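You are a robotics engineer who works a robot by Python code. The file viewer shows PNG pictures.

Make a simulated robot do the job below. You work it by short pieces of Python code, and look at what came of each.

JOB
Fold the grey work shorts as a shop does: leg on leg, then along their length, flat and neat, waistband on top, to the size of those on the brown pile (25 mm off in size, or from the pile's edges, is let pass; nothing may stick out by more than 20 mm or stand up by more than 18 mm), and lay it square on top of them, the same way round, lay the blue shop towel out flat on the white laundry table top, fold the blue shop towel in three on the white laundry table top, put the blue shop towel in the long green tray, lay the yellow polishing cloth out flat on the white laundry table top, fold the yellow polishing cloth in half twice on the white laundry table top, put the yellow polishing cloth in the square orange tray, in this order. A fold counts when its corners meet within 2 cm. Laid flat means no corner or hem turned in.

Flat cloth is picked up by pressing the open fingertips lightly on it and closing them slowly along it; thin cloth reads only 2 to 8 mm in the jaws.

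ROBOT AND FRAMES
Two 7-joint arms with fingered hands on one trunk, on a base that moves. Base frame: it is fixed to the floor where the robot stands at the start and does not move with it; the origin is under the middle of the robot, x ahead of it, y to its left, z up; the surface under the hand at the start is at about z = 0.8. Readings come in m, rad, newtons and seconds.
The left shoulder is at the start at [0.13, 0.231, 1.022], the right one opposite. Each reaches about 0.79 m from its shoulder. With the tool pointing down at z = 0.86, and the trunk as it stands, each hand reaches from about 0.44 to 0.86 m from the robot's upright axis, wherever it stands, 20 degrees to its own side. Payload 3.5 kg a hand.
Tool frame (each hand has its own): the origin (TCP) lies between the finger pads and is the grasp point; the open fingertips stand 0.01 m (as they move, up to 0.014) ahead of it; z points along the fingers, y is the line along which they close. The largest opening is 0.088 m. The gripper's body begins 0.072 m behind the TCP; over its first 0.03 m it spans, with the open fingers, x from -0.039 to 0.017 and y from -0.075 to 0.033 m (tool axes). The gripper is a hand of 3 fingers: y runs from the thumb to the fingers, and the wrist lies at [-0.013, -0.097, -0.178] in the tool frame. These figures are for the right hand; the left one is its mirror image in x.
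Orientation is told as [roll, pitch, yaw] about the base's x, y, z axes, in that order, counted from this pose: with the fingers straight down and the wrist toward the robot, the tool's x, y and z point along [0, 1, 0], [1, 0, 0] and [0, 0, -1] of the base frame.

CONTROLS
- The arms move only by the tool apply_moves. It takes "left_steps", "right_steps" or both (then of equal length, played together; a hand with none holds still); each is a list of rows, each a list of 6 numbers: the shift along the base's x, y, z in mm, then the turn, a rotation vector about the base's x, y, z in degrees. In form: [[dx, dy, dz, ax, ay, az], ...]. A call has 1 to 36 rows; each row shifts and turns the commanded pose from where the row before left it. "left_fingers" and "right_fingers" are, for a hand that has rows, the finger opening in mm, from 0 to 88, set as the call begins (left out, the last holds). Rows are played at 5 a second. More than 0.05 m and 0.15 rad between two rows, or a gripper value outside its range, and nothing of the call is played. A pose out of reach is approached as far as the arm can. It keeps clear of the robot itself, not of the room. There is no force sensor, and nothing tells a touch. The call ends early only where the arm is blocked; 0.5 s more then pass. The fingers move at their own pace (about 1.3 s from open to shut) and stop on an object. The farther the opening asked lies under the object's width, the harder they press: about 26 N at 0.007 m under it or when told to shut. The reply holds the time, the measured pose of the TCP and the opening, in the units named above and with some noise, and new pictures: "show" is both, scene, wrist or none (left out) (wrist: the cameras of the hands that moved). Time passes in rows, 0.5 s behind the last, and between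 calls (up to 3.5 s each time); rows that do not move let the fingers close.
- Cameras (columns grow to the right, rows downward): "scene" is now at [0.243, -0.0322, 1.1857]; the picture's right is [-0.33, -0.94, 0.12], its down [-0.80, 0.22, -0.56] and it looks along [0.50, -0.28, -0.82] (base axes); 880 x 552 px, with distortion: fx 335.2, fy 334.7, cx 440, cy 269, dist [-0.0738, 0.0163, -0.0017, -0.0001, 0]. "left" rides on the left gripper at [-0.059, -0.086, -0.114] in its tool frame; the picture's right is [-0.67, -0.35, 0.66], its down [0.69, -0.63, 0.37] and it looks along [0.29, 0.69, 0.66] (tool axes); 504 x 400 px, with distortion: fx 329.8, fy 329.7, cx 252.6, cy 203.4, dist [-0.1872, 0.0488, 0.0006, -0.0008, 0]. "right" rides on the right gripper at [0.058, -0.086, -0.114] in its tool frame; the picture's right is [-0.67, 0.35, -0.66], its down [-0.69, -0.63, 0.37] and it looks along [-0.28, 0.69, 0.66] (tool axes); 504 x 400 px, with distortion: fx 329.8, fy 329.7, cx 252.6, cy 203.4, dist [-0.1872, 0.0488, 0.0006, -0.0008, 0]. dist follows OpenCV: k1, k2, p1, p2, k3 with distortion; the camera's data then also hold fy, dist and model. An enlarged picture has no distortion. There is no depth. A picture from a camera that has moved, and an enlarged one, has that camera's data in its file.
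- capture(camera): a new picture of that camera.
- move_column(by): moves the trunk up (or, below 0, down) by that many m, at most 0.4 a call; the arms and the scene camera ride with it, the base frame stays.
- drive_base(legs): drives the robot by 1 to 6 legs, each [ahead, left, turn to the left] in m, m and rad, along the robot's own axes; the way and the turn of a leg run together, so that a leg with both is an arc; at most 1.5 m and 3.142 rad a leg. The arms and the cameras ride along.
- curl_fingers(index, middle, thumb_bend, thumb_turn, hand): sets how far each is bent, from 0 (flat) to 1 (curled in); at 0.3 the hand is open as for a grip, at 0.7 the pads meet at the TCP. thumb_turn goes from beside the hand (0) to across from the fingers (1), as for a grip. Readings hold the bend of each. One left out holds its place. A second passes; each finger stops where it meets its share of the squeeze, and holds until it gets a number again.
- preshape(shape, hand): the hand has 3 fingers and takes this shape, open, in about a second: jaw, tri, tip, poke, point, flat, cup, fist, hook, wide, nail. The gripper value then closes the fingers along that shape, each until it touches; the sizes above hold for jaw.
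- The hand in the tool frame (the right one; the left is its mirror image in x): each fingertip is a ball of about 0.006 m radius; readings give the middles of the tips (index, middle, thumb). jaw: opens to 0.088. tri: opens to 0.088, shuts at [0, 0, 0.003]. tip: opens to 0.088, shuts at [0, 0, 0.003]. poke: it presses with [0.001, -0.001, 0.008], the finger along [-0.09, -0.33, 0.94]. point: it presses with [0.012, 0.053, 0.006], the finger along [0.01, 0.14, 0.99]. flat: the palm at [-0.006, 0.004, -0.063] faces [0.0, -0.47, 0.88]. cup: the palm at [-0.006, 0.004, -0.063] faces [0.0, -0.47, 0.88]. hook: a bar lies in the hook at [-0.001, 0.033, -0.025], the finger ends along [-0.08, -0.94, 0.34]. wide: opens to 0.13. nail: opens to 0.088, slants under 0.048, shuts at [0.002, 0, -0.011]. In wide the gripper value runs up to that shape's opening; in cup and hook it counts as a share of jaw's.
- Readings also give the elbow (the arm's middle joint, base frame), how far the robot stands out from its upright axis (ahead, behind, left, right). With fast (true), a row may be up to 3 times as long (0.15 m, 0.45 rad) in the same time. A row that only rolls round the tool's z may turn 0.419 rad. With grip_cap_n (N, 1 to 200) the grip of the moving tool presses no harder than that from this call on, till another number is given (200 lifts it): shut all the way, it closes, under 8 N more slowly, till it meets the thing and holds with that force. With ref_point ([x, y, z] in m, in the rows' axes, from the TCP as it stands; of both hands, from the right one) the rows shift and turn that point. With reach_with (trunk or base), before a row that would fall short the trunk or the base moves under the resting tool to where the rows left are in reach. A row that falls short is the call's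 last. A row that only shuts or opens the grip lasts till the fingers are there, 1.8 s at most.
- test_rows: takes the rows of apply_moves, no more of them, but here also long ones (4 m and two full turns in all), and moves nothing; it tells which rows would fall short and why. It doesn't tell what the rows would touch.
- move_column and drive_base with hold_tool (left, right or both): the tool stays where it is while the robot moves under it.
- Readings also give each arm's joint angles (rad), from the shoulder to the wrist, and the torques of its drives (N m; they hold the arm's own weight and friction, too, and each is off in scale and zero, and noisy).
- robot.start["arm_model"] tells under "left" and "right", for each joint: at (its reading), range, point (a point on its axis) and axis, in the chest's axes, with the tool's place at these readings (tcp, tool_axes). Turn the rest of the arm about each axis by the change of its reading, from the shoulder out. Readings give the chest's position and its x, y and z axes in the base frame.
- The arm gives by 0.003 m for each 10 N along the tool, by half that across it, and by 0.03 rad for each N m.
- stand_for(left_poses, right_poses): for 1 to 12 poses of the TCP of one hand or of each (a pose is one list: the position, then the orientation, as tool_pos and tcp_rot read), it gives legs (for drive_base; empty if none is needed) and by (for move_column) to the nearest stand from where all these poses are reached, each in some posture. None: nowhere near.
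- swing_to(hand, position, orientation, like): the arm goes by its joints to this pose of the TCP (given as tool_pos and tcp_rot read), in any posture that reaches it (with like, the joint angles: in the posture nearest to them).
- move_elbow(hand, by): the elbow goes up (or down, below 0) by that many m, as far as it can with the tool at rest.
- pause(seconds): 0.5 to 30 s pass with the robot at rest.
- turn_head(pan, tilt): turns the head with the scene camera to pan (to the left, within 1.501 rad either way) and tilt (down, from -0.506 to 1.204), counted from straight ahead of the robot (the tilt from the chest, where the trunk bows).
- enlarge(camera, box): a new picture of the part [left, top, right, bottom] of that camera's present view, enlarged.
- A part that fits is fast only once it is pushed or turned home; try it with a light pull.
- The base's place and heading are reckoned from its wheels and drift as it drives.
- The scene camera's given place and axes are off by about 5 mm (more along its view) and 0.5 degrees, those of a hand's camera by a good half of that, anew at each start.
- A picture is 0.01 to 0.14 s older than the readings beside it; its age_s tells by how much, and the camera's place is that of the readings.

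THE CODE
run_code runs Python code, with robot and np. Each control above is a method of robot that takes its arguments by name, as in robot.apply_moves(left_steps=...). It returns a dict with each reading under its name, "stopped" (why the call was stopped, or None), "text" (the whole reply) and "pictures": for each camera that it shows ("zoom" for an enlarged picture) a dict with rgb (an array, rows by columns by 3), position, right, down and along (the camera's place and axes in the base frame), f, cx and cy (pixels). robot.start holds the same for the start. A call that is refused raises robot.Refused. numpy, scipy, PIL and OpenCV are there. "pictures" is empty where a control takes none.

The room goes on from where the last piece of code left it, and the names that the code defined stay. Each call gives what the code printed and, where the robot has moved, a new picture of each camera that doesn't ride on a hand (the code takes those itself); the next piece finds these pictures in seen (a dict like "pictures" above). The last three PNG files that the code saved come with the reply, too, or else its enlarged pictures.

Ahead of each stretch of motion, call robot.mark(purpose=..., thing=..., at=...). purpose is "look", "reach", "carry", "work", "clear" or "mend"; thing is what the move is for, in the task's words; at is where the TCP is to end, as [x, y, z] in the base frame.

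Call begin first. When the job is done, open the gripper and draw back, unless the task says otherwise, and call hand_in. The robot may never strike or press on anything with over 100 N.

Request:
begin()

```text
The code runs in /workdir/runs/start0.
t: 0.0
left_tool_pos: [0.499, 0.1121, 1.0716]
left_tcp_rot: [0.0, -0.001, 0.0]
left_width: 0.0877
left_shape: jaw
left_bend: [0.3, 0.3, 0.3, 0.97]
left_fingertips: [[-0.0053, 0.0489, 0.0025], [0.0092, 0.0499, 0.0027], [0.0002, -0.0504, 0.0005]]
left_joint angles: [2.265, 1.18, -1.115, 1.993, 2.279, -2.103, 2.044]
left_joint torques: [10.84, 1.09, 3.93, -2.25, -0.34, -0.08, 0.26]
left_elbow: [0.3425, 0.3938, 1.1642]
right_tool_pos: [0.4831, -0.2589, 1.1308]
right_tcp_rot: [-0.001, 0.003, 0.001]
right_width: 0.0874
right_shape: jaw
right_bend: [0.3, 0.3, 0.3, 0.97]
right_fingertips: [[0.0058, 0.0487, 0.002], [-0.0088, 0.0501, 0.0028], [0.0005, -0.0501, 0.001]]
right_joint angles: [2.229, 1.557, -0.976, 1.911, -2.217, 2.196, -3.009]
right_joint torques: [8.17, 0.07, 4.75, -2.85, -0.27, -0.36, 0.06]
right_elbow: [0.2609, -0.4715, 1.1484]
trunk travel left (down, up): [-0.1, 0.355]
robot x, y, heading: [-0.0015, 0.0024, 0.001]
stands out: [0.563, 0.256, 0.457, 0.541]
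chest position: [0.0734, -0.0005, 1.0091]
chest axes: [[0.9448, 0.0002, -0.3276], [0.0, 1.0, 0.0005], [0.3276, -0.0005, 0.9448]]
head pan, tilt: [-0.361, 0.654]
at 0 s; pictures: scene
```

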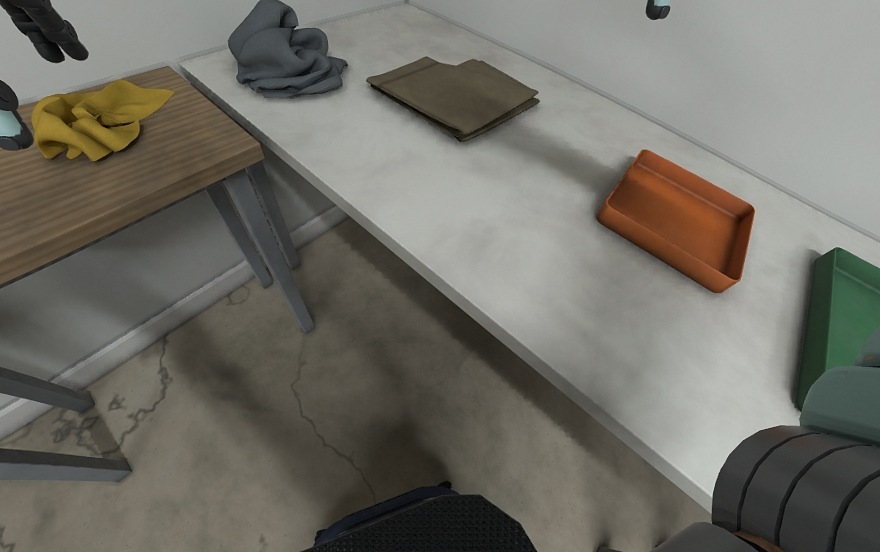

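```python
import os, json
s=robot.start
print(s.keys())
print(s['text'])
print(s['arm_model'])
p=s['pictures']['scene']
print({k:v for k,v in p.items() if k!='rgb'})
print([m for m in dir(robot) if not m.startswith('_')])
```

```text
dict_keys(['stopped', 'text', 't', 'left_tool_pos', 'left_tcp_rot', 'left_width', 'left_shape', 'left_bend', 'left_fingertips', 'left_joint angles', 'left_joint torques', 'left_elbow', 'right_tool_pos', 'right_tcp_rot', 'right_width', 'right_shape', 'right_bend', 'right_fingertips', 'right_joint angles', 'right_joint torques', 'right_elbow', 'trunk travel left (down, up)', 'robot x, y, heading', 'stands out', 'chest position', 'chest axes', 'head pan, tilt', 'pictures', 'arm_model'])
t: 0.0
left_tool_pos: [0.499, 0.1121, 1.0716]
left_tcp_rot: [0.0, -0.001, 0.0]
left_width: 0.0877
left_shape: jaw
left_bend: [0.3, 0.3, 0.3, 0.97]
left_fingertips: [[-0.0053, 0.0489, 0.0025], [0.0092, 0.0499, 0.0027], [0.0002, -0.0504, 0.0005]]
left_joint angles: [2.265, 1.18, -1.115, 1.993, 2.279, -2.103, 2.044]
left_joint torques: [10.84, 1.09, 3.93, -2.25, -0.34, -0.08, 0.26]
left_elbow: [0.3425, 0.3938, 1.1642]
right_tool_pos: [0.4831, -0.2589, 1.1308]
right_tcp_rot: [-0.001, 0.003, 0.001]
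right_width: 0.0874
right_shape: jaw
right_bend: [0.3, 0.3, 0.3, 0.97]
right_fingertips: [[0.0058, 0.0487, 0.002], [-0.0088, 0.0501, 0.0028], [0.0005, -0.0501, 0.001]]
right_joint angles: [2.229, 1.557, -0.976, 1.911, -2.217, 2.196, -3.009]
right_joint torques: [8.17, 0.07, 4.75, -2.85, -0.27, -0.36, 0.06]
right_elbow: [0.2609, -0.4715, 1.1484]
trunk travel left (down, up): [-0.1, 0.355]
robot x, y, heading: [-0.0015, 0.0024, 0.001]
stands out: [0.563, 0.256, 0.457, 0.541]
chest position: [0.0734, -0.0005, 1.0091]
chest axes: [[0.9448, 0.0002, -0.3276], [0.0, 1.0, 0.0005], [0.3276, -0.0005, 0.9448]]
head pan, tilt: [-0.361, 0.654]
{'left': {'at': [2.26526, 1.17914, -1.11439, 1.99334, 2.27957, -2.10295, 2.04413], 'range': [[-1.15192, 2.96706], [-0.40143, 2.56563], [-2.56563, 2.56563], [0.03491, 2.51327], [-2.86234, 2.86234], [-2.86234, 2.86234], [-3.00197, 3.00197]], 'point': [[0.0355, 0.1735, 0.0001], [0.0506, 0.2313, 0.0313], [0.0947, 0.2869, 0.0873], [0.2046, 0.3941, 0.2345], [0.2226, 0.3132, 0.2827], [0.2275, 0.1262, 0.3359], [0.2733, 0.1262, 0.3054]], 'axis': [[0.0011, -0.9555, -0.2951], [-0.6431, -0.2266, 0.7315], [-0.4876, -0.6154, -0.6193], [0.8375, -0.1293, -0.531], [-0.025, 0.9616, -0.2735], [-0.8434, 0.3945, -0.3648], [-0.8325, 0.0005, 0.5541]], 'slides': [False, False, False, False, False, False, False], 'tcp': [0.3778, 0.1134, 0.2002], 'tool_axes': [[0.0, 1.0, -0.0009], [0.9435, 0.0003, 0.3314], [0.3314, -0.0008, -0.9435]]}, 'right': {'at': [2.22879, 1.55648, -0.97494, 1.91148, -2.21657, 2.19562, -3.00947], 'range': [[-1.15192, 2.96706], [-0.40143, 2.56563], [-2.56563, 2.56563], [0.03491, 2.51327], [-2.86234, 2.86234], [-2.86234, 2.86234], [-3.00197, 3.00197]], 'point': [[0.0354, -0.1725, 0.0002], [0.051, -0.2304, 0.031], [0.0729, -0.3074, 0.0728], [0.132, -0.4721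, 0.1938], [0.1577, -0.4196, 0.2699], [0.1926, -0.2693, 0.3881], [0.2383, -0.2693, 0.3576]], 'axis': [[-0.0014, -0.9552, 0.296], [0.6147, -0.2343, -0.7532], [0.2426, -0.8525, 0.4631], [-0.93, -0.0684, 0.3612], [0.1793, 0.7733, 0.6082], [0.3524, 0.8584, -0.3729], [0.8317, 0.0, -0.5552]], 'slides': [False, False, False, False, False, False, False], 'tcp': [0.3427, -0.2566, 0.2522], 'tool_axes': [[-0.0003, 1.0, -0.0004], [0.9439, 0.0005, 0.3301], [0.3301, -0.0003, -0.9439]]}}
{'position': array([ 0.243 , -0.0322,  1.1857]), 'right': array([-0.3347, -0.9352,  0.1156]), 'down': array([-0.7979,  0.216 , -0.5628]), 'along': array([ 0.5014, -0.2806, -0.8185]), 'f': 335.2, 'cx': 440.0, 'cy': 269.0, 'fy': 334.7, 'dist': array([-0.0738,  0.0163, -0.0017, -0.0001,  0.    ]), 'model': 'radial', 'age_s': 0.037}
['Refused', 'start']
at 0 s; pictures: none, as the robot has not moved
```

```python
import cv2
from PIL import Image, ImageDraw
from scipy.spatial.transform import Rotation as Rot
np.set_printoptions(precision=4,suppress=True)
def K(p): return np.array([[p['f'],0,p['cx']],[0,p.get('fy',p['f']),p['cy']],[0,0,1.]])
def D(p):
    d=p.get('dist',None)
    return np.zeros(5) if d is None else np.array(d,float)
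def CR(p):
    R=np.array([p['right'],p['down'],p['along']],float)
    U,S,Vt=np.linalg.svd(R); return U@Vt
def ray(p,uv):
    uv=np.array(uv,float).reshape(-1,1,2)
    n=cv2.undistortPointsIter(uv,K(p),D(p),None,None,(cv2.TERM_CRITERIA_COUNT|cv2.TERM_CRITERIA_EPS,50,1e-9)).reshape(-1,2)
    d=np.c_[n,np.ones(len(n))]@CR(p)
    return d/np.linalg.norm(d,axis=1,keepdims=True)
def bp(p,uv,z):
    d=ray(p,uv); o=np.array(p['position'])
    t=(z-o[2])/d[:,2]
    r=o+d*t[:,None]
    return r[0] if np.ndim(uv)==1 else r
def proj(p,P):
    P1=np.array(P,float).reshape(-1,3)
    c=(P1-np.array(p['position']))@CR(p).T
    x=c[:,0]/c[:,2]; y=c[:,1]/c[:,2]; k1,k2,p1,p2,k3=D(p)
    r2=x*x+y*y; f=1+k1*r2+k2*r2*r2+k3*r2**3
    xd=x*f+2*p1*x*y+p2*(r2+2*x*x); yd=y*f+p1*(r2+2*y*y)+2*p2*x*y
    uv=np.c_[xd*p['f']+p['cx'],yd*p.get('fy',p['f'])+p['cy']]
    uv[(c[:,2]<=0)|(r2>4.0)]=-1e4
    return uv[0] if np.ndim(P)==1 else uv
def tri(ps,uvs):
    A=np.zeros((3,3));b=np.zeros(3)
    for p,uv in zip(ps,uvs):
        d=ray(p,uv)[0];M=np.eye(3)-np.outer(d,d);A+=M;b+=M@np.array(p['position'])
    X=np.linalg.solve(A,b)
    return X,[float(np.linalg.norm(proj(p,X)-uv)) for p,uv in zip(ps,uvs)]
def save(p,name,s=1):
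    im=Image.fromarray(p['rgb'] if isinstance(p,dict) else p)
    if s!=1: im=im.resize((int(im.width*s),int(im.height*s)),Image.BICUBIC)
    im.save(name)
def ortho(p,x0,x1,y0,y1,z,res=0.001,name=None,grid=0.05,pts=None):
    # top view: x up, y left
    xs=np.arange(x1,x0,-res); ys=np.arange(y1,y0,-res)
    X,Y=np.meshgrid(xs,ys,indexing='ij')
    uv=proj(p,np.c_[X.ravel(),Y.ravel(),np.full(X.size,z)]).astype(np.float32)
    im=cv2.remap(p['rgb'],uv[:,0].reshape(X.shape),uv[:,1].reshape(X.shape),cv2.INTER_CUBIC)
    if name:
        I=Image.fromarray(im).convert('RGB'); d=ImageDraw.Draw(I,'RGBA')
        if grid:
            for x in np.arange(np.ceil(x0/grid)*grid,x1,grid):
                r=(x1-x)/res; d.line([(0,r),(I.width,r)],fill=(255,0,0,60)); d.text((2,r-10),'%.2f'%x,fill=(255,255,0,255))
            for y in np.arange(np.ceil(y0/grid)*grid,y1,grid):
                c=(y1-y)/res; d.line([(c,0),(c,I.height)],fill=(255,0,0,60)); d.text((c+2,2),'%.2f'%y,fill=(255,255,0,255))
        if pts is not None:
            for q in pts:
                r=(x1-q[0])/res;c=(y1-q[1])/res; d.ellipse([c-3,r-3,c+3,r+3],outline=(0,255,0,255))
        I.save(name)
    return im
P0=robot.start['pictures']['scene']
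robot.mark(purpose='look',thing='the tables and the cloths',at=[0.499,0.1121,1.0716])
r=robot.turn_head(pan=0.45,tilt=0.45); P1=r['pictures']['scene']; save(P1,'a.png')
r=robot.turn_head(pan=-1.0,tilt=0.45); P2=r['pictures']['scene']; save(P2,'b.png')
```

```text
at 4 s; pictures: scene, a.png, b.png
```

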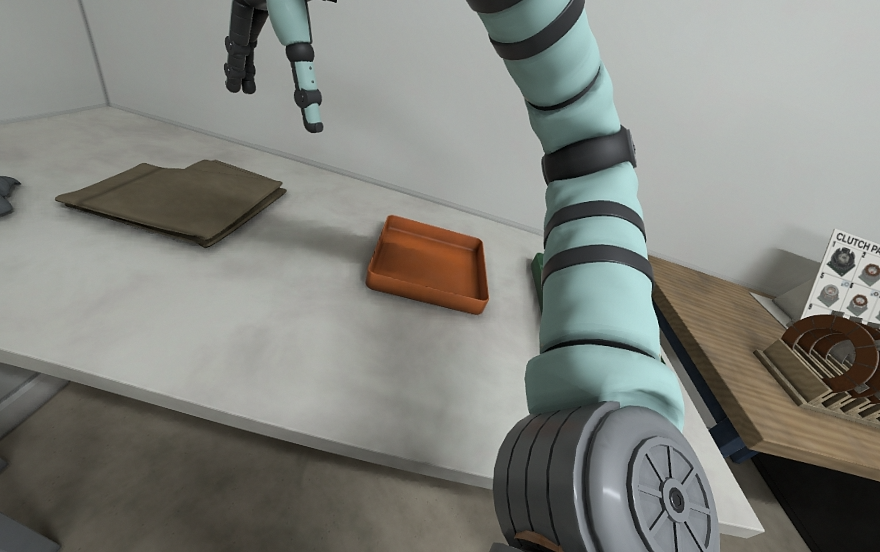

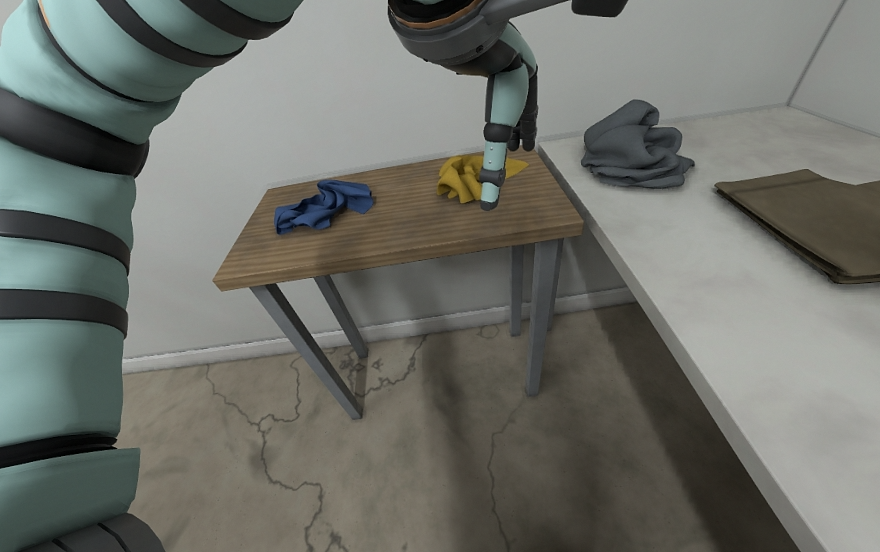

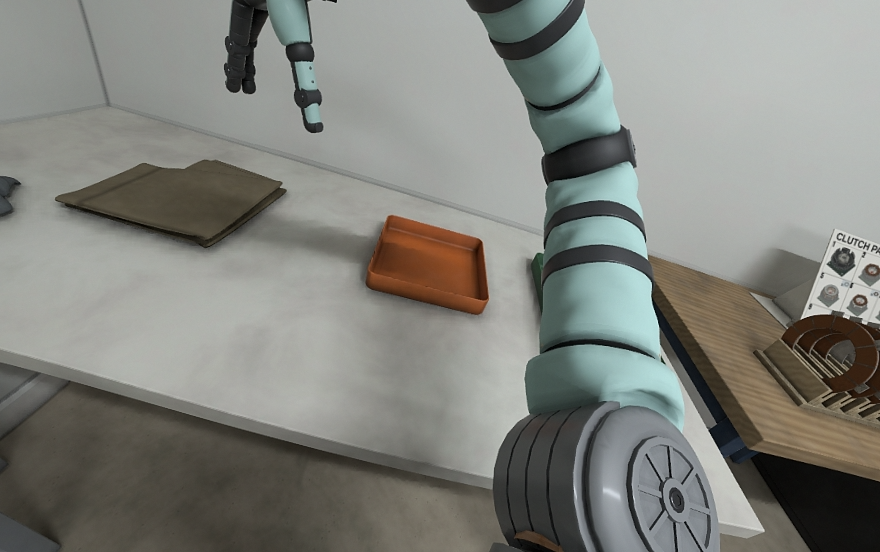

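```python
for p in (P0,P1,P2): print(p['position'])
print(tri([P0,P2],[(367,80),(55,198)]), tri([P0,P1],[(367,80),(714,186)]), tri([P1,P2],[(714,186),(55,198)]))
print(tri([P0,P2],[(408,2),(108,105)]), tri([P1,P2],[(788,104),(108,105)]))
print(tri([P0,P1],[(260,147),(583,221)]))
print(tri([P0,P2],[(645,151),(390,216)]))
ortho(P0,-0.5,1.6,-1.3,1.0,0.8,0.002,'a.png',0.1)
ortho(P1,-0.5,1.6,-1.3,1.0,0.8,0.002,'b.png',0.1)
ortho(P2,-0.5,1.6,-1.3,1.0,0.8,0.002,'c.png',0.1)
```

```text
[ 0.243  -0.0322  1.1857]
[0.2511 0.0407 1.2029]
[ 0.2188 -0.0805  1.214 ]
(array([ 0.9568, -0.1673,  0.8296]), [0.5754752702284713, 0.7921959667968792]) (array([ 0.985 , -0.1727,  0.8129]), [0.660247321203389, 0.7459491677671227]) (array([ 0.9729, -0.1689,  0.8202]), [1.0915938611119302, 1.2782890478885396])
(array([ 1.4012, -0.3871,  0.8352]), [0.12582068563932963, 0.15538818481052669]) (array([ 1.5183, -0.4171,  0.7997]), [0.6650076156695333, 0.6565232701947525])
(array([0.8328, 0.0599, 0.7878]), [2.0579074155450194, 1.8631383811088198])
(array([ 0.6105, -0.6345,  0.8436]), [0.20171701446418414, 0.1725711976337173])
at 4 s; pictures: a.png, b.png, c.png
```

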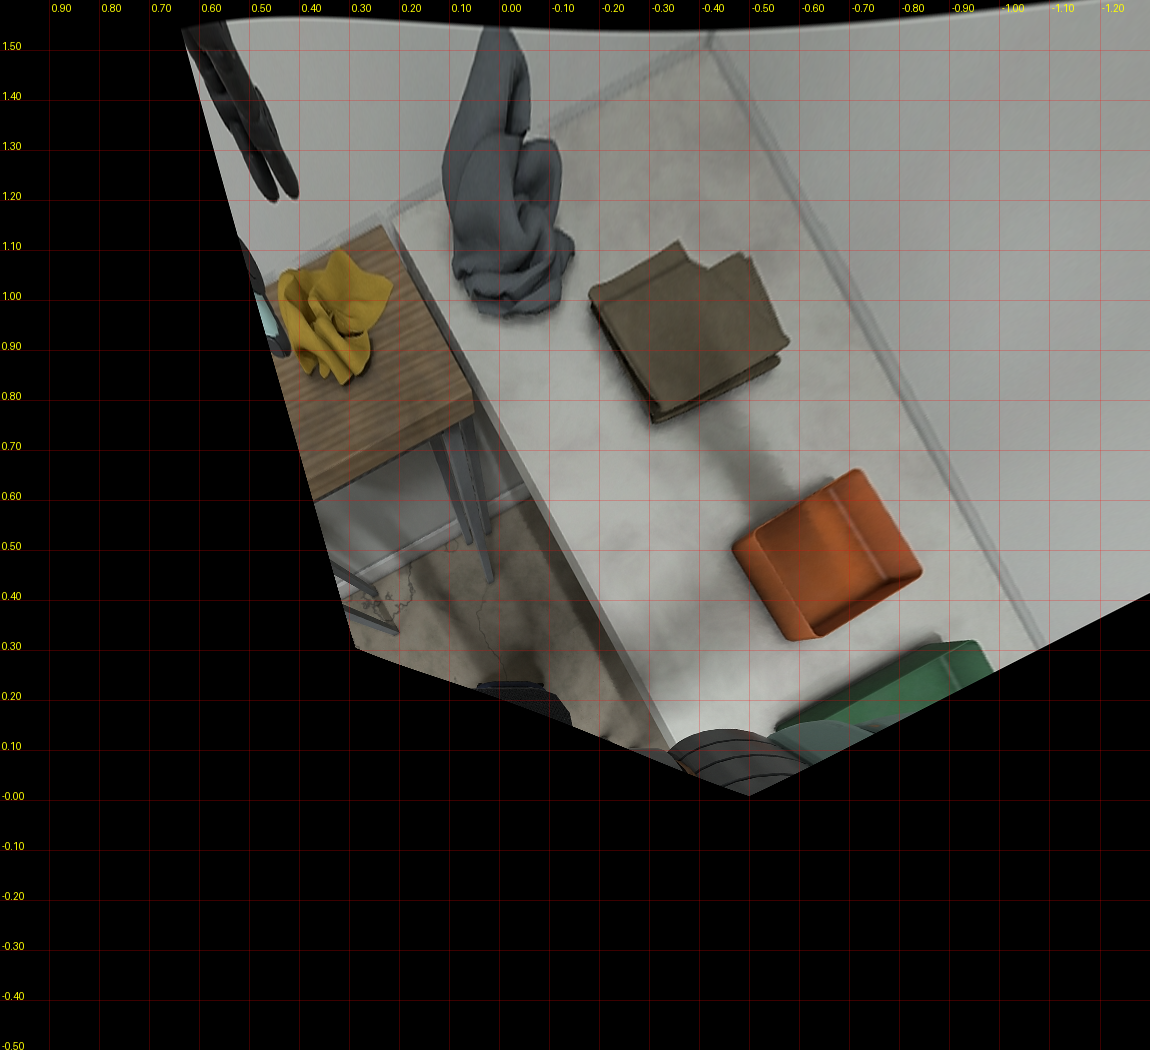

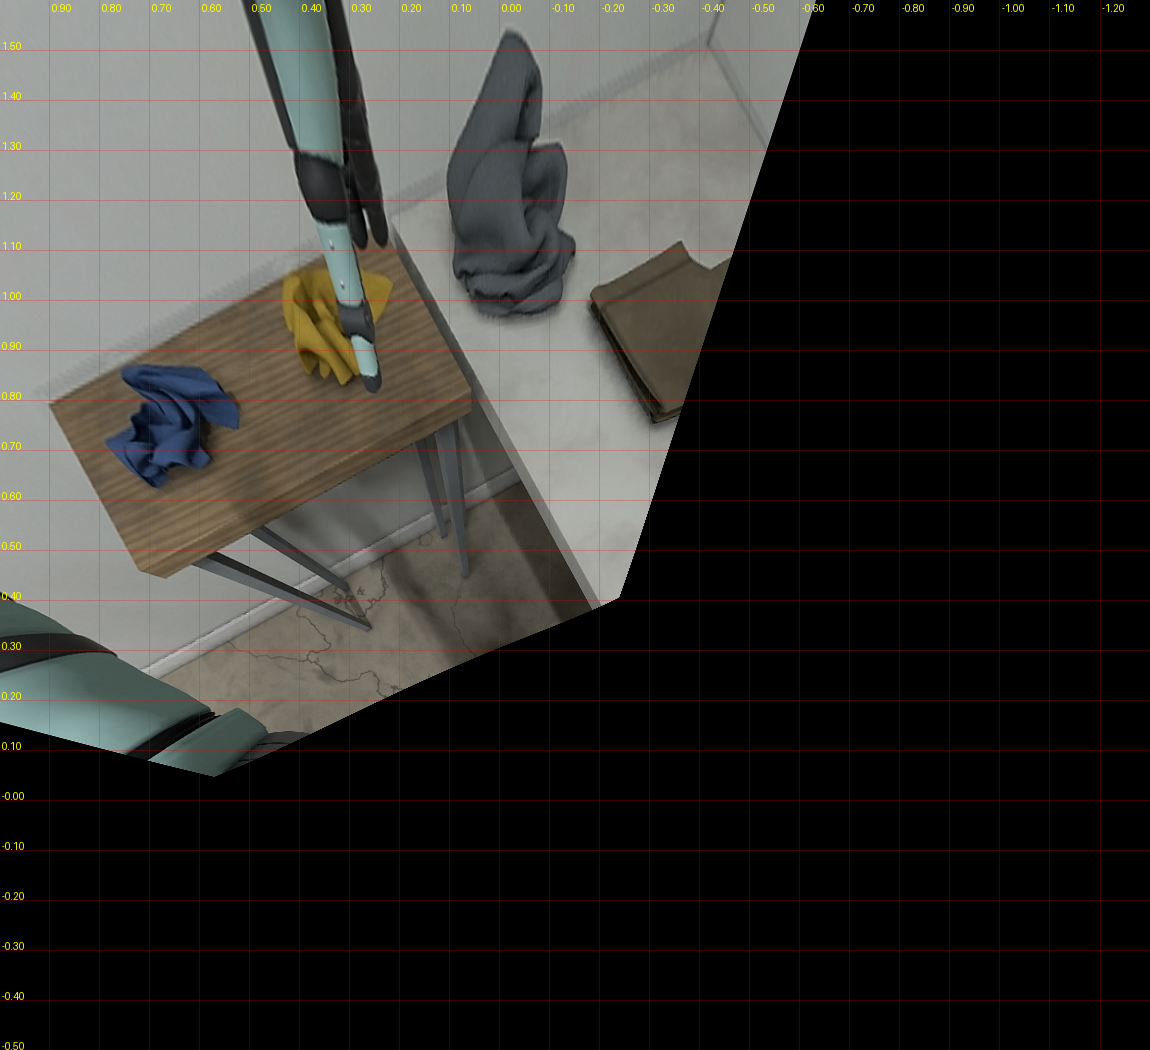

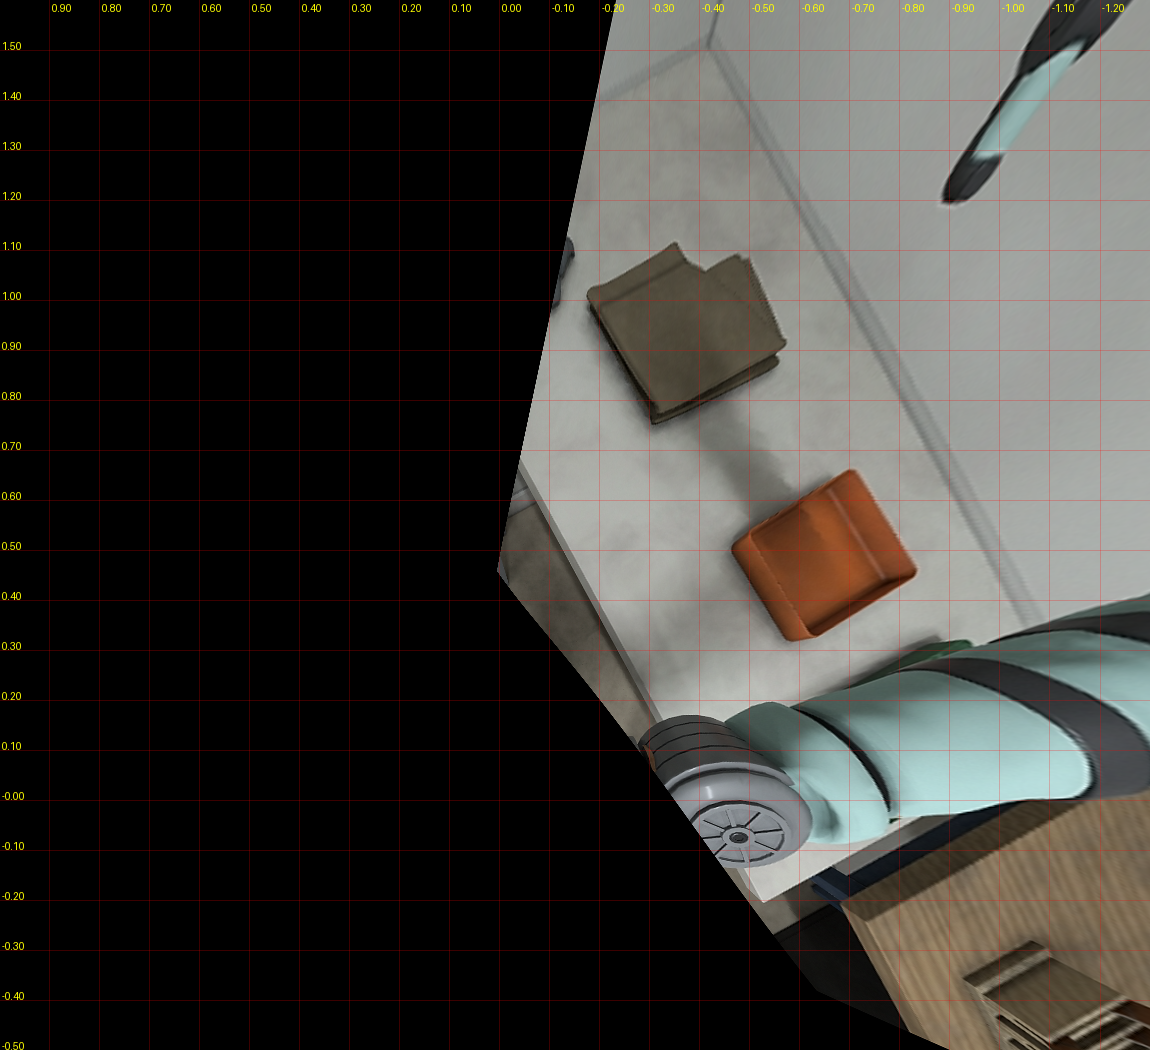

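```python
r=robot.enlarge(camera='scene',box=[40,130,300,270]); Z0=r['pictures']['zoom']; print({k:v for k,v in Z0.items() if k!='rgb'},Z0['rgb'].shape)
r=robot.enlarge(camera='scene',box=[350,195,560,335]); Z1=r['pictures']['zoom']
save(Z0,'a.png'); save(Z1,'b.png')
```

```text
{'position': array([ 0.2188, -0.0805,  1.214 ]), 'right': array([-0.7942, -0.5418,  0.2751]), 'down': array([-0.5177,  0.3665, -0.7731]), 'along': array([ 0.318 , -0.7564, -0.5716]), 'f': 1007.9, 'cx': 1306.1, 'cy': 496.5, 'age_s': 0.047} (548, 880, 3)
at 4 s; pictures: a.png, b.png
```

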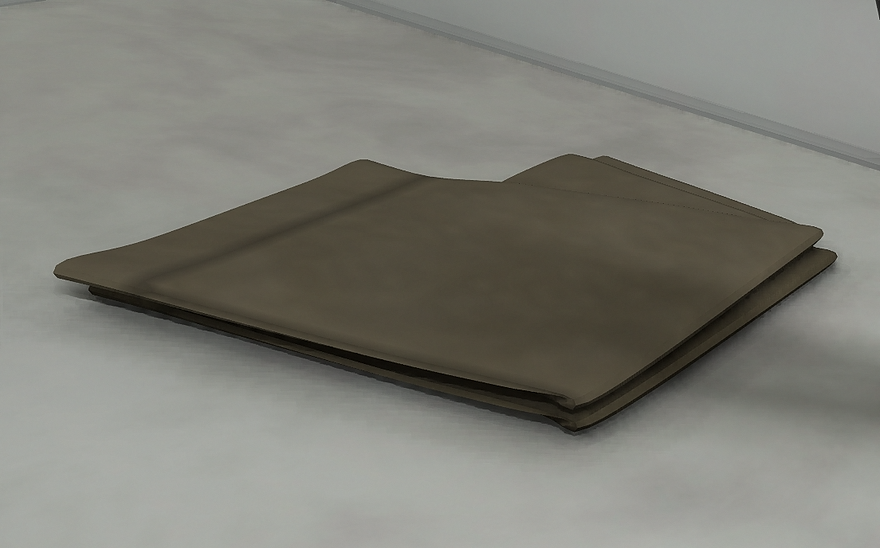

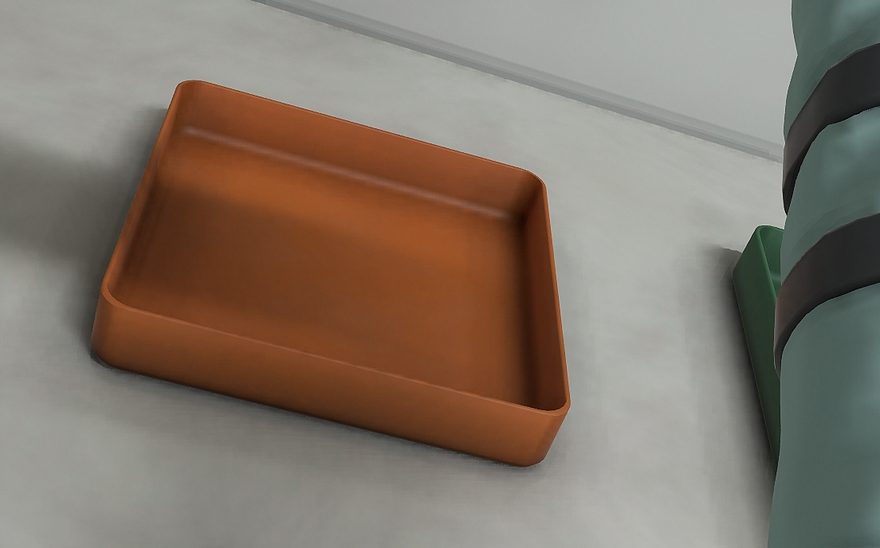

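```python
TH=np.radians(-62.0)
def setT(th):
    global TH,EX,EY,RT
    TH=th; EX=np.array([np.cos(TH),np.sin(TH),0]); EY=np.array([-np.sin(TH),np.cos(TH),0]); RT=np.array([EX,EY,[0,0,1.]]).T
setT(TH)
def B(t): return np.array(t,float)@RT.T   # table frame -> base
def T(b): return np.array(b,float)@RT     # base -> table frame
def toT(p):
    q=dict(p)
    for k in ('position','right','down','along'): q[k]=T(p[k])
    return q
ortho(toT(P0),-0.1,1.2,-0.5,1.25,0.8,0.0015,'a.png',0.1)
ortho(toT(Z0),0.5,1.1,0.4,1.0,0.825,0.0007,'b.png',0.05)
ortho(toT(P1),-0.6,0.9,0.3,1.25,0.8,0.0015,'c.png',0.1)
```

```text
at 4 s; pictures: a.png, b.png, c.png
```

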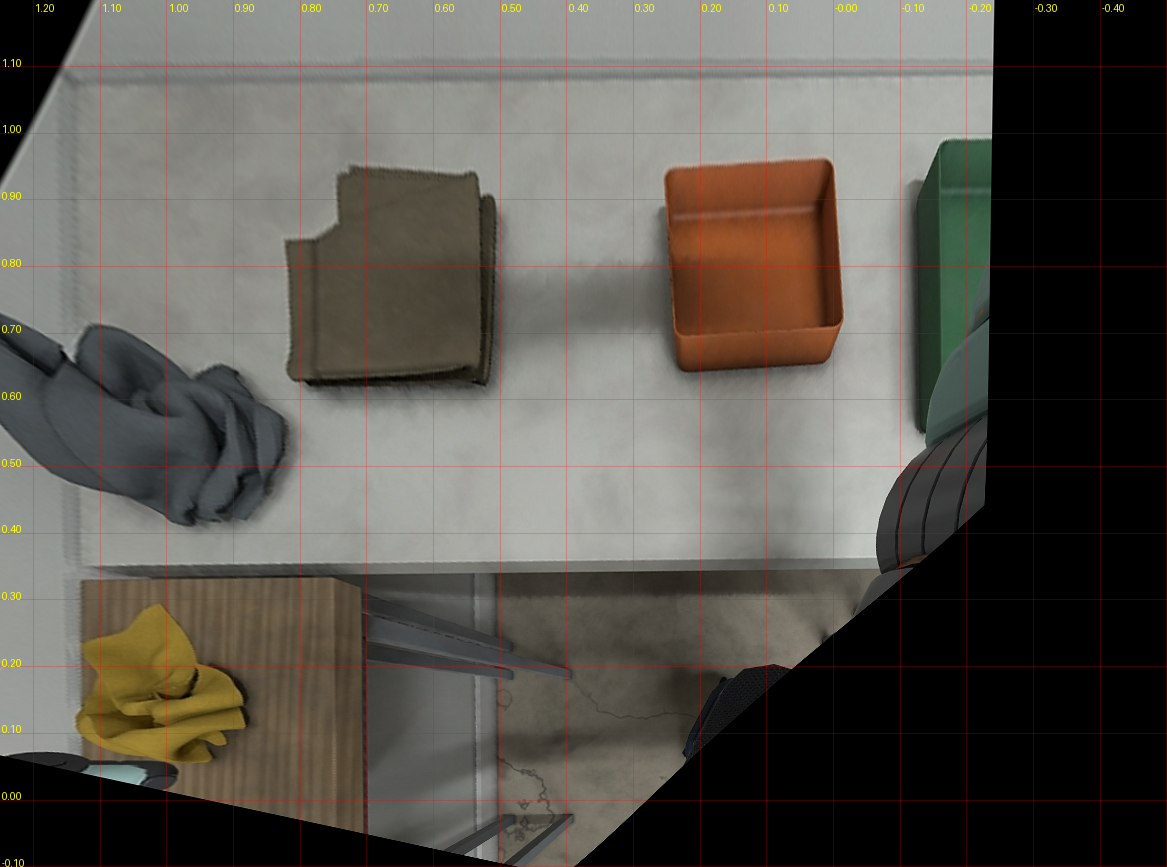

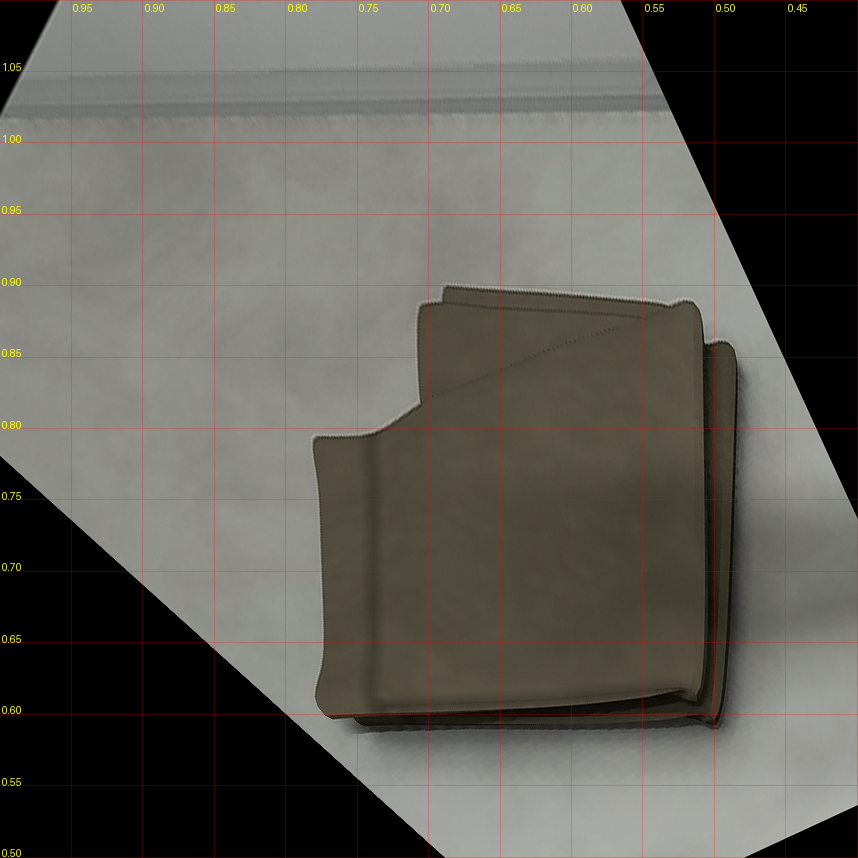

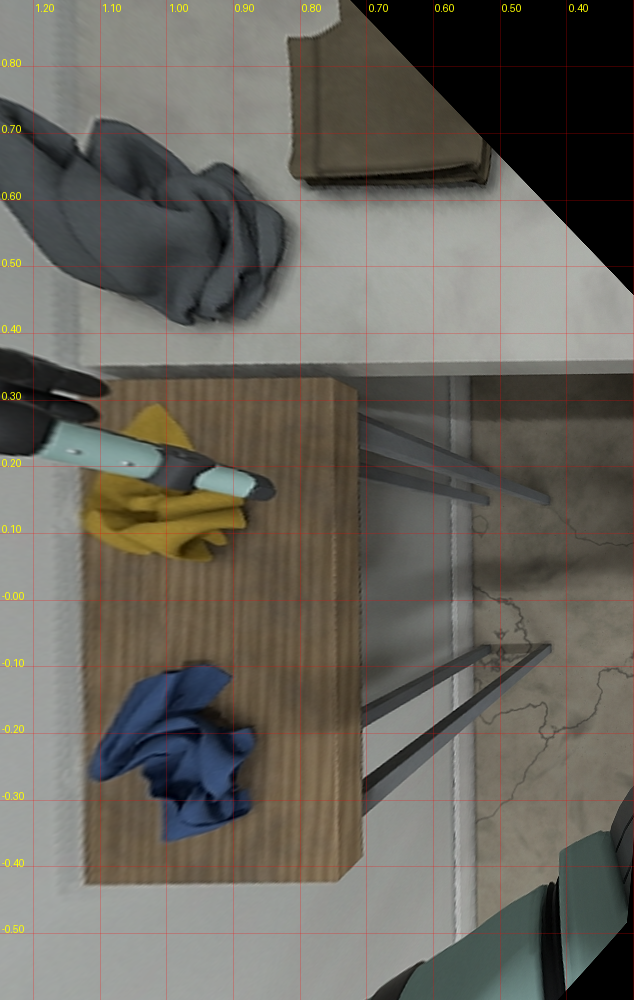

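```python
setT(np.radians(-61.4))
for z in (0.1,0.2,0.3): print(z,bp(P0,[(450,483),(320,535),(480,495),(535,548)],z)[:,:2].round(3).tolist())
print('wood leg foot',T(bp(P0,(309,331),0)),T(bp(P1,(534,395),0)),T(bp(P1,(357,417),0)))
print(T(bp(P0,[(260,147),(170,67)],0.8)),T(bp(P2,[(765,532),(0,350),(490,477)],0.8)))
def pose(t,yaw=0,pitch=0,roll=0):
    return list(map(float,B(t)))+[roll,pitch,float(TH+np.radians(yaw))]
try:
    r=robot.stand_for(left_poses=[pose([0.5,0.95,0.85],30),pose([0.5,0.6,0.81]),pose([0.8,0.78,0.83])],right_poses=[pose([0.5,0.2,0.81]),pose([0.85,0.5,0.83])])
    print(r)
except Exception as e: print(e)
```

```text
0.1 [[0.21, -0.185], [0.208, 0.175], [0.153, -0.254], [-0.015, -0.346]]
0.2 [[0.213, -0.171], [0.211, 0.156], [0.161, -0.234], [0.009, -0.317]]
0.3 [[0.216, -0.157], [0.214, 0.137], [0.17, -0.213], [0.033, -0.288]]
wood leg foot [0.2873 0.7936 0.    ] [0.2999 0.791  0.    ] [-0.3677  0.797   0.    ]
[[0.337  0.7372 0.8   ]
 [0.3424 1.1147 0.8   ]] [[ 0.3622 -0.431   0.8   ]
 [ 0.3614  0.5816  0.8   ]
 [ 0.3632 -0.0117  0.8   ]]
{'stopped': None, 'text': 'legs: None\nby: None', 'legs': None, 'by': None, 'pictures': {}}
at 4 s; pictures: scene
```

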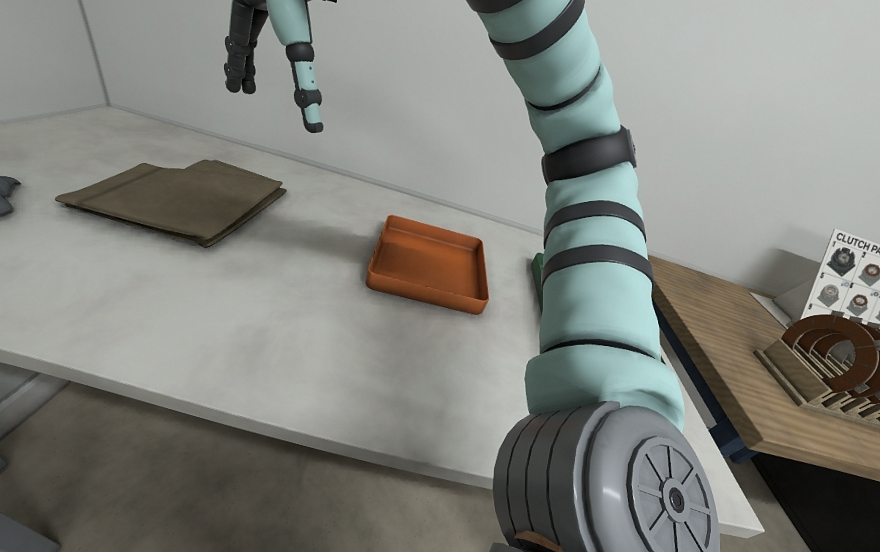

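```python
from scipy.optimize import least_squares
AM=robot.start['arm_model']
R0=np.array([[0,1,0],[1,0,0],[0,0,-1.]]).T   # columns: tool x,y,z in base at rpy=0
def rpy2R(rpy): return Rot.from_euler('xyz',rpy).as_matrix()@R0
def R2rpy(R): return Rot.from_matrix(R@R0.T).as_euler('xyz')
def rodr(a,t):
    a=np.array(a);a=a/np.linalg.norm(a);Kx=np.array([[0,-a[2],a[1]],[a[2],0,-a[0]],[-a[1],a[0],0]])
    return np.eye(3)+np.sin(t)*Kx+(1-np.cos(t))*Kx@Kx
def fk(h,q,jac=False):
    m=AM[h];R=np.eye(3);t=np.zeros(3);ax=[];pt=[]
    for i in range(7):
        a=np.array(m['axis'][i]);p=np.array(m['point'][i])
        ax.append(R@a);pt.append(R@p+t)
        Ri=rodr(a,q[i]-m['at'][i]); t=t+R@(p-Ri@p); R=R@Ri
    P=R@np.array(m['tcp'])+t; Rt=R@np.array(m['tool_axes']).T
    if jac:
        ax=np.array(ax);pt=np.array(pt)
        return P,Rt,np.vstack([np.cross(ax,P-pt).T,ax.T]),pt
    return P,Rt
S=robot.start
def chest(S): return np.array(S['chest position']),np.array(S['chest axes']).T
cp,cR=chest(S)
for h in ('left','right'):
    P,Rt=fk(h,S[h+'_joint angles']); print(cp+cR@P,S[h+'_tool_pos'],R2rpy(cR@Rt))
    print(cp+fk(h,S[h+'_joint angles'],True)[3]@cR.T)
```

```text
[0.4963 0.1133 1.0745] [0.499, 0.1121, 1.0716] [-0.0002 -0.0041  0.0017]
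[[0.107  0.173  0.9977]
 [0.1315 0.2308 1.0222]
 [0.1914 0.2864 1.0607]
 [0.3434 0.3937 1.1637]
 [0.3763 0.3129 1.2033]
 [0.3987 0.1259 1.2519]
 [0.432  0.126  1.2081]]
[ 0.4799 -0.2575  1.1349] [0.4831, -0.2589, 1.1308] [ 0.0006 -0.002  -0.0014]
[[ 0.1069 -0.173   0.9976]
 [ 0.1317 -0.2309  1.0216]
 [ 0.1661 -0.3079  1.0538]
 [ 0.2615 -0.4727  1.1487]
 [ 0.3108 -0.4203  1.2122]
 [ 0.3827 -0.2702  1.3125]
 [ 0.4159 -0.2702  1.2687]]
at 4 s; pictures: none, as the robot has not moved
```

```python
LO={h:np.array(AM[h]['range'])[:,0] for h in AM}; HI={h:np.array(AM[h]['range'])[:,1] for h in AM}
def ik(h,P,R,q0,it=60,marg=0.03):
    q=np.array(q0,float);lo=LO[h]+marg;hi=HI[h]-marg
    for k in range(it):
        p,Rt,J,_=fk(h,q,True)
        e=np.r_[P-p,0.25*Rot.from_matrix(R@Rt.T).as_rotvec()]
        if np.linalg.norm(e)<5e-4: return q,True
        J=J.copy();J[3:]*=0.25
        for _ in range(3):
            dq=J.T@np.linalg.solve(J@J.T+4e-4*np.eye(6),e)
            bad=((q<=lo+1e-6)&(dq<0))|((q>=hi-1e-6)&(dq>0))
            if not bad.any():break
            J[:,bad]=0
        n=np.abs(dq).max()
        if n>0.3:dq*=0.3/n
        q=np.clip(q+dq,lo,hi)
    return q,False
def ikb(h,P,R,q0,S_=None):
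    cp,cR=chest(S_ or S); return ik(h,cR.T@(np.array(P)-cp),cR.T@R,q0)
import time
t0=time.time()
for yaw in (-90,-45,0,45,90):
    print('left yaw',yaw,' cols y=0.6..-0.3')
    for x in np.arange(0.85,0.24,-0.1):
        s=''
        for y in np.arange(0.6,-0.31,-0.1):
            q,ok=ikb('left',[x,y,0.81],rpy2R([0,0,np.radians(yaw)]),S['left_joint angles'])
            s+='#' if ok else '.'
        print('  %.2f'%x,s)
print(time.time()-t0)
```

```text
left yaw -90  cols y=0.6..-0.3
  0.85 ..........
  0.75 ..........
  0.65 ...#####..
  0.55 .########.
  0.45 ..########
  0.35 .####.####
  0.25 ..#....###
left yaw -45  cols y=0.6..-0.3
  0.85 ..........
  0.75 ...####...
  0.65 .########.
  0.55 ##########
  0.45 .#########
  0.35 ###....###
  0.25 .......###
left yaw 0  cols y=0.6..-0.3
  0.85 ..........
  0.75 ..#####...
  0.65 ########..
  0.55 #########.
  0.45 ####.#####
  0.35 ##.....###
  0.25 ........#.
left yaw 45  cols y=0.6..-0.3
  0.85 ..........
  0.75 .#####....
  0.65 ########..
  0.55 ########..
  0.45 ###..####.
  0.35 ##......#.
  0.25 ..........
left yaw 90  cols y=0.6..-0.3
  0.85 ..........
  0.75 ..........
  0.65 ######....
  0.55 ###.......
  0.45 ##........
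  0.35 ##........
  0.25 ..........
13.646118640899658
at 4 s; pictures: none, as the robot has not moved
```

```python
LOG=[]
def upd(r):
    global S
    if 'left_tool_pos' in r: S=r
    if r.get('stopped'): print('STOPPED:',r['stopped'])
    return r
def basepose(): 
    x,y,h=S['robot x, y, heading']; t=T([x,y,0]); return t[0],t[1],np.degrees(h-TH)
def leg_to(X,Y,hd,frm=None):
    x0,y0,h0=frm or basepose(); h0r=np.radians(h0); th=np.radians(hd-h0)
    d=np.array([X-x0,Y-y0]); c,s=np.cos(h0r),np.sin(h0r); d=np.array([c*d[0]+s*d[1],-s*d[0]+c*d[1]])
    if abs(th)>1e-4:
        V=np.array([[np.sin(th),-(1-np.cos(th))],[1-np.cos(th),np.sin(th)]])/th; d=np.linalg.solve(V,d)
    return [float(d[0]),float(d[1]),float(th)]
def drive(X,Y,hd,**k):
    r=upd(robot.drive_base(legs=[leg_to(X,Y,hd)],**k)); print('base',np.round(basepose(),3)); return r
robot.mark(purpose='reach',thing='grey work shorts',at=list(map(float,B([0.45,0.68,1.07]))))
upd(robot.turn_head(pan=0.35,tilt=0.5))
r=drive(0.0,0.38,20); P3=toT(r['pictures']['scene']); print(r['text'])
```

```text
base [ 0.011  0.392 19.631]
t: 8.5
left_tool_pos: [0.7934, -0.0726, 1.0716]
left_tcp_rot: [0.0, 0.002, -0.735]
left_width: 0.0877
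left_shape: jaw
left_bend: [0.3, 0.3, 0.3, 0.97]
left_fingertips: [[-0.0053, 0.0489, 0.0025], [0.0092, 0.0499, 0.0027], [0.0002, -0.0504, 0.0005]]
left_joint angles: [2.267, 1.18, -1.115, 1.993, 2.281, -2.103, 2.046]
left_joint torques: [10.65, 1.45, 3.98, -2.14, -0.4, -0.05, 0.24]
left_elbow: [0.8653, 0.2388, 1.1655]
right_tool_pos: [0.535, -0.3366, 1.1313]
right_tcp_rot: [0.003, 0.002, -0.733]
right_width: 0.0875
right_shape: jaw
right_bend: [0.3, 0.3, 0.3, 0.97]
right_fingertips: [[0.0058, 0.0487, 0.002], [-0.0088, 0.0501, 0.0028], [0.0005, -0.0501, 0.001]]
right_joint angles: [2.229, 1.557, -0.974, 1.913, -2.215, 2.196, -3.009]
right_joint torques: [7.76, 0.44, 4.86, -2.69, -0.23, -0.41, 0.11]
right_elbow: [0.2234, -0.3476, 1.1471]
trunk travel left (down, up): [-0.1, 0.355]
robot x, y, heading: [0.3495, 0.1783, -0.729]
stands out: [0.563, 0.264, 0.457, 0.541]
chest position: [0.4011, 0.1297, 1.0087]
chest axes: [[0.7009, -0.6336, -0.3274], [0.6707, 0.7417, 0.0005], [0.2425, -0.22, 0.9449]]
head pan, tilt: [0.351, 0.497]
at 8 s; pictures: scene
```

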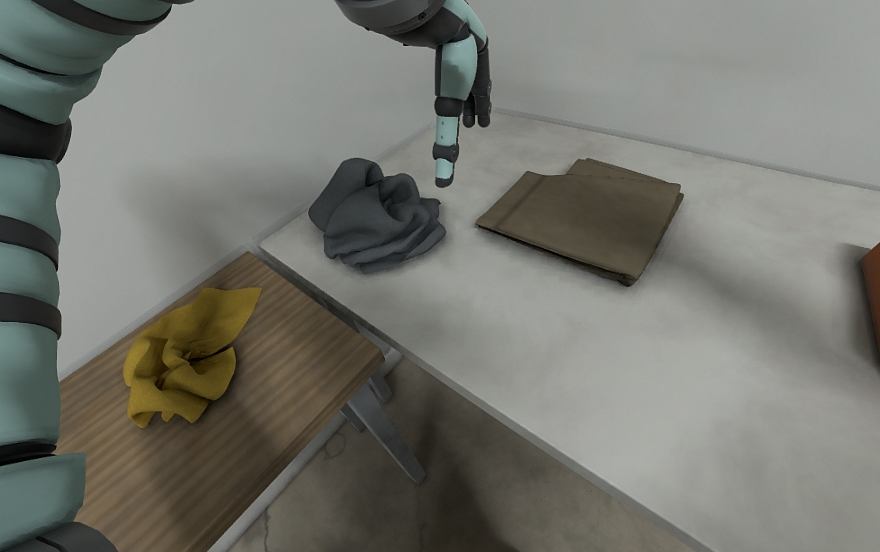

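```python
def zoom(box,name=None,cam='scene'):
    r=robot.enlarge(camera=cam,box=[int(b) for b in box]); p=toT(r['pictures']['zoom'])
    if name: save(p,name)
    return p
def cap(cam,name=None,s=1):
    r=robot.capture(camera=cam); p=toT(r['pictures'][cam])
    if name: save(p,name,s)
    return p
Z2=zoom([290,150,470,280],'a.png')
L0=cap('left','b.png',1.5)
Z3=zoom([465,150,695,295],'c.png')
```

```text
at 8 s; pictures: a.png, b.png, c.png
```

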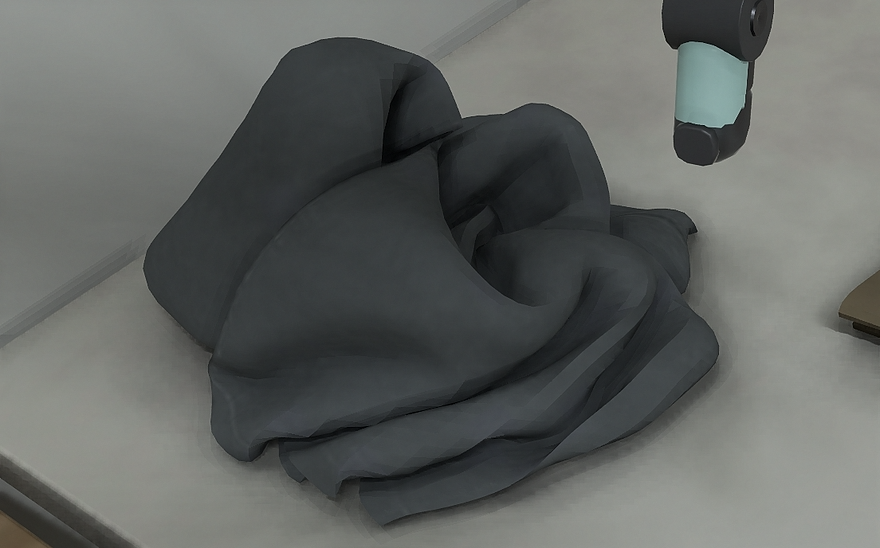

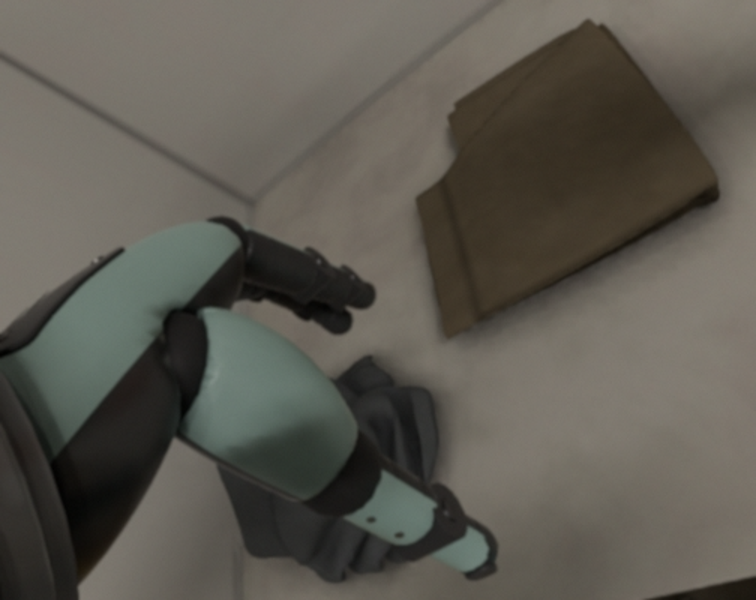

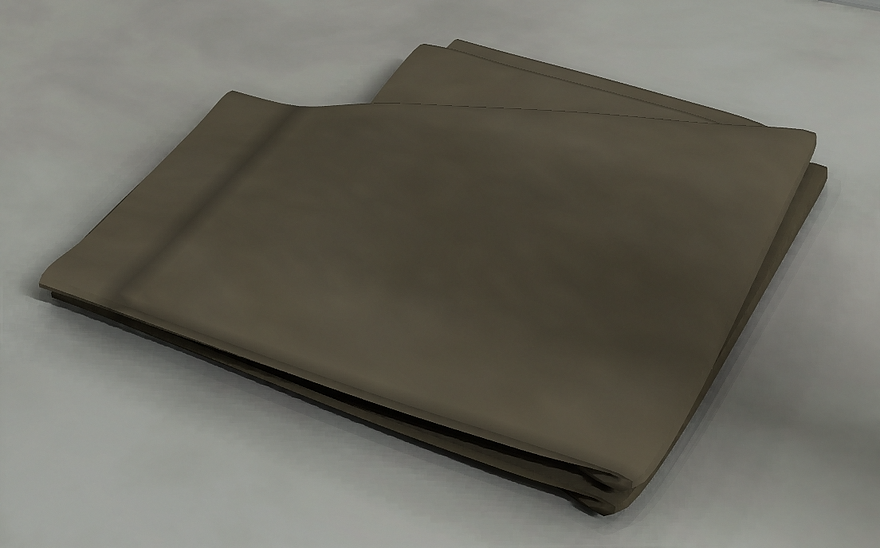

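```python
Z0t=toT(Z0);P0t=toT(P0);P1t=toT(P1);P2t=toT(P2)
print('pile waist near',tri([Z3,L0],[(40,287),(447/1.5,337/1.5)]),tri([Z3,Z0t],[(40,287),(55,275)]))
print('pile waist far',tri([Z3,L0],[(232,92),(416/1.5,198/1.5)]),tri([Z3,Z0t],[(232,92),(360,160)]))
print('pile fold far',tri([Z3,L0],[(814,133),(589/1.5,20/1.5)]),tri([Z3,Z0t],[(814,133),(822,230)]))
print('pile fold near',tri([Z3,L0],[(632,487),(717/1.5,183/1.5)]),tri([Z3,Z0t],[(632,487),(575,405)]))
print('pile bottom near',tri([Z3,Z0t],[(605,514),(577,431)]))
print('table corner',tri([P3,P0t],[(260,243),(180,63)]))
print('wood corner',tri([P3,P0t],[(383,350),(260,147)]),tri([P3,P1t],[(383,350),(583,221)]))
print('yellow tip',tri([P3,P0t],[(262,288),(174,91)]))
print('heap top',tri([P3,P1t],[(355,158),(638,100)]),tri([P3,P0t],[(355,158),(270,-2)]))
print('heap right tip',tri([P3,P1t],[(440,202),(694,163)]),tri([Z2,L0],[(695,230),(370/1.5,356/1.5)]))
print('corner',bp(Z2,[(385,525),(335,497),(300,480),(250,460),(717,360),(695,230)],0.805))
im=Z2['rgb'].astype(float); im=np.clip((im-20)*2.6,0,255).astype(np.uint8); save(im,'a.png',1.4)
ortho(P3,0.2,1.15,0.1,1.2,0.8,0.001,'b.png',0.1)
```

```text
pile waist near (array([0.6234, 0.7837, 0.8091]), [0.31284886866239836, 0.10550565186501668]) (array([0.6172, 0.7794, 0.8152]), [0.13338282928164047, 0.1302290809626529])
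pile waist far (array([0.8006, 0.7744, 0.827 ]), [0.2536800238553619, 0.07890368956903641]) (array([0.8059, 0.7775, 0.8221]), [2.0498186699810064, 1.5924400699797565])
pile fold far (array([0.878 , 0.5119, 0.8355]), [1.9969601641980033, 0.48623612713963443]) (array([0.9086, 0.5118, 0.8177]), [2.1915573921167977, 1.2402353314456136])
pile fold near (array([0.6254, 0.5114, 0.8225]), [0.4210829184534746, 0.1237910636720204]) (array([0.6258, 0.5117, 0.8203]), [3.1490679365809515, 2.1456735613993287])
pile bottom near (array([0.6295, 0.5162, 0.7981]), [2.1665272471813553, 1.516918548555673])
table corner (array([0.3719, 1.1431, 0.7903]), [0.01718052870435812, 0.016534218854086718])
wood corner (array([0.3458, 0.7556, 0.7866]), [1.528488014252444, 1.2103533561772621]) (array([0.3425, 0.7474, 0.8009]), [1.376810294452756, 1.014570762754897])
yellow tip (array([0.3052, 1.0077, 0.802 ]), [0.3497901085439377, 0.32231388999506994])
heap top (array([0.5454, 0.9819, 0.9289]), [2.349193966369644, 2.0931818362718455]) (array([0.5445, 0.9766, 0.9307]), [1.2945272616778836, 1.1103910355065307])
heap right tip (array([0.6464, 0.8832, 0.809 ]), [0.41967211924982334, 0.45116991660733724]) (array([0.655 , 0.8927, 0.7966]), [1.341230900534179, 0.38442265389626884])
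corner [[0.4269 0.8701 0.805 ]
 [0.4263 0.9001 0.805 ]
 [0.4247 0.9209 0.805 ]
 [0.4208 0.9496 0.805 ]
 [0.576  0.816  0.805 ]
 [0.6463 0.8838 0.805 ]]
at 8 s; pictures: a.png, b.png
```

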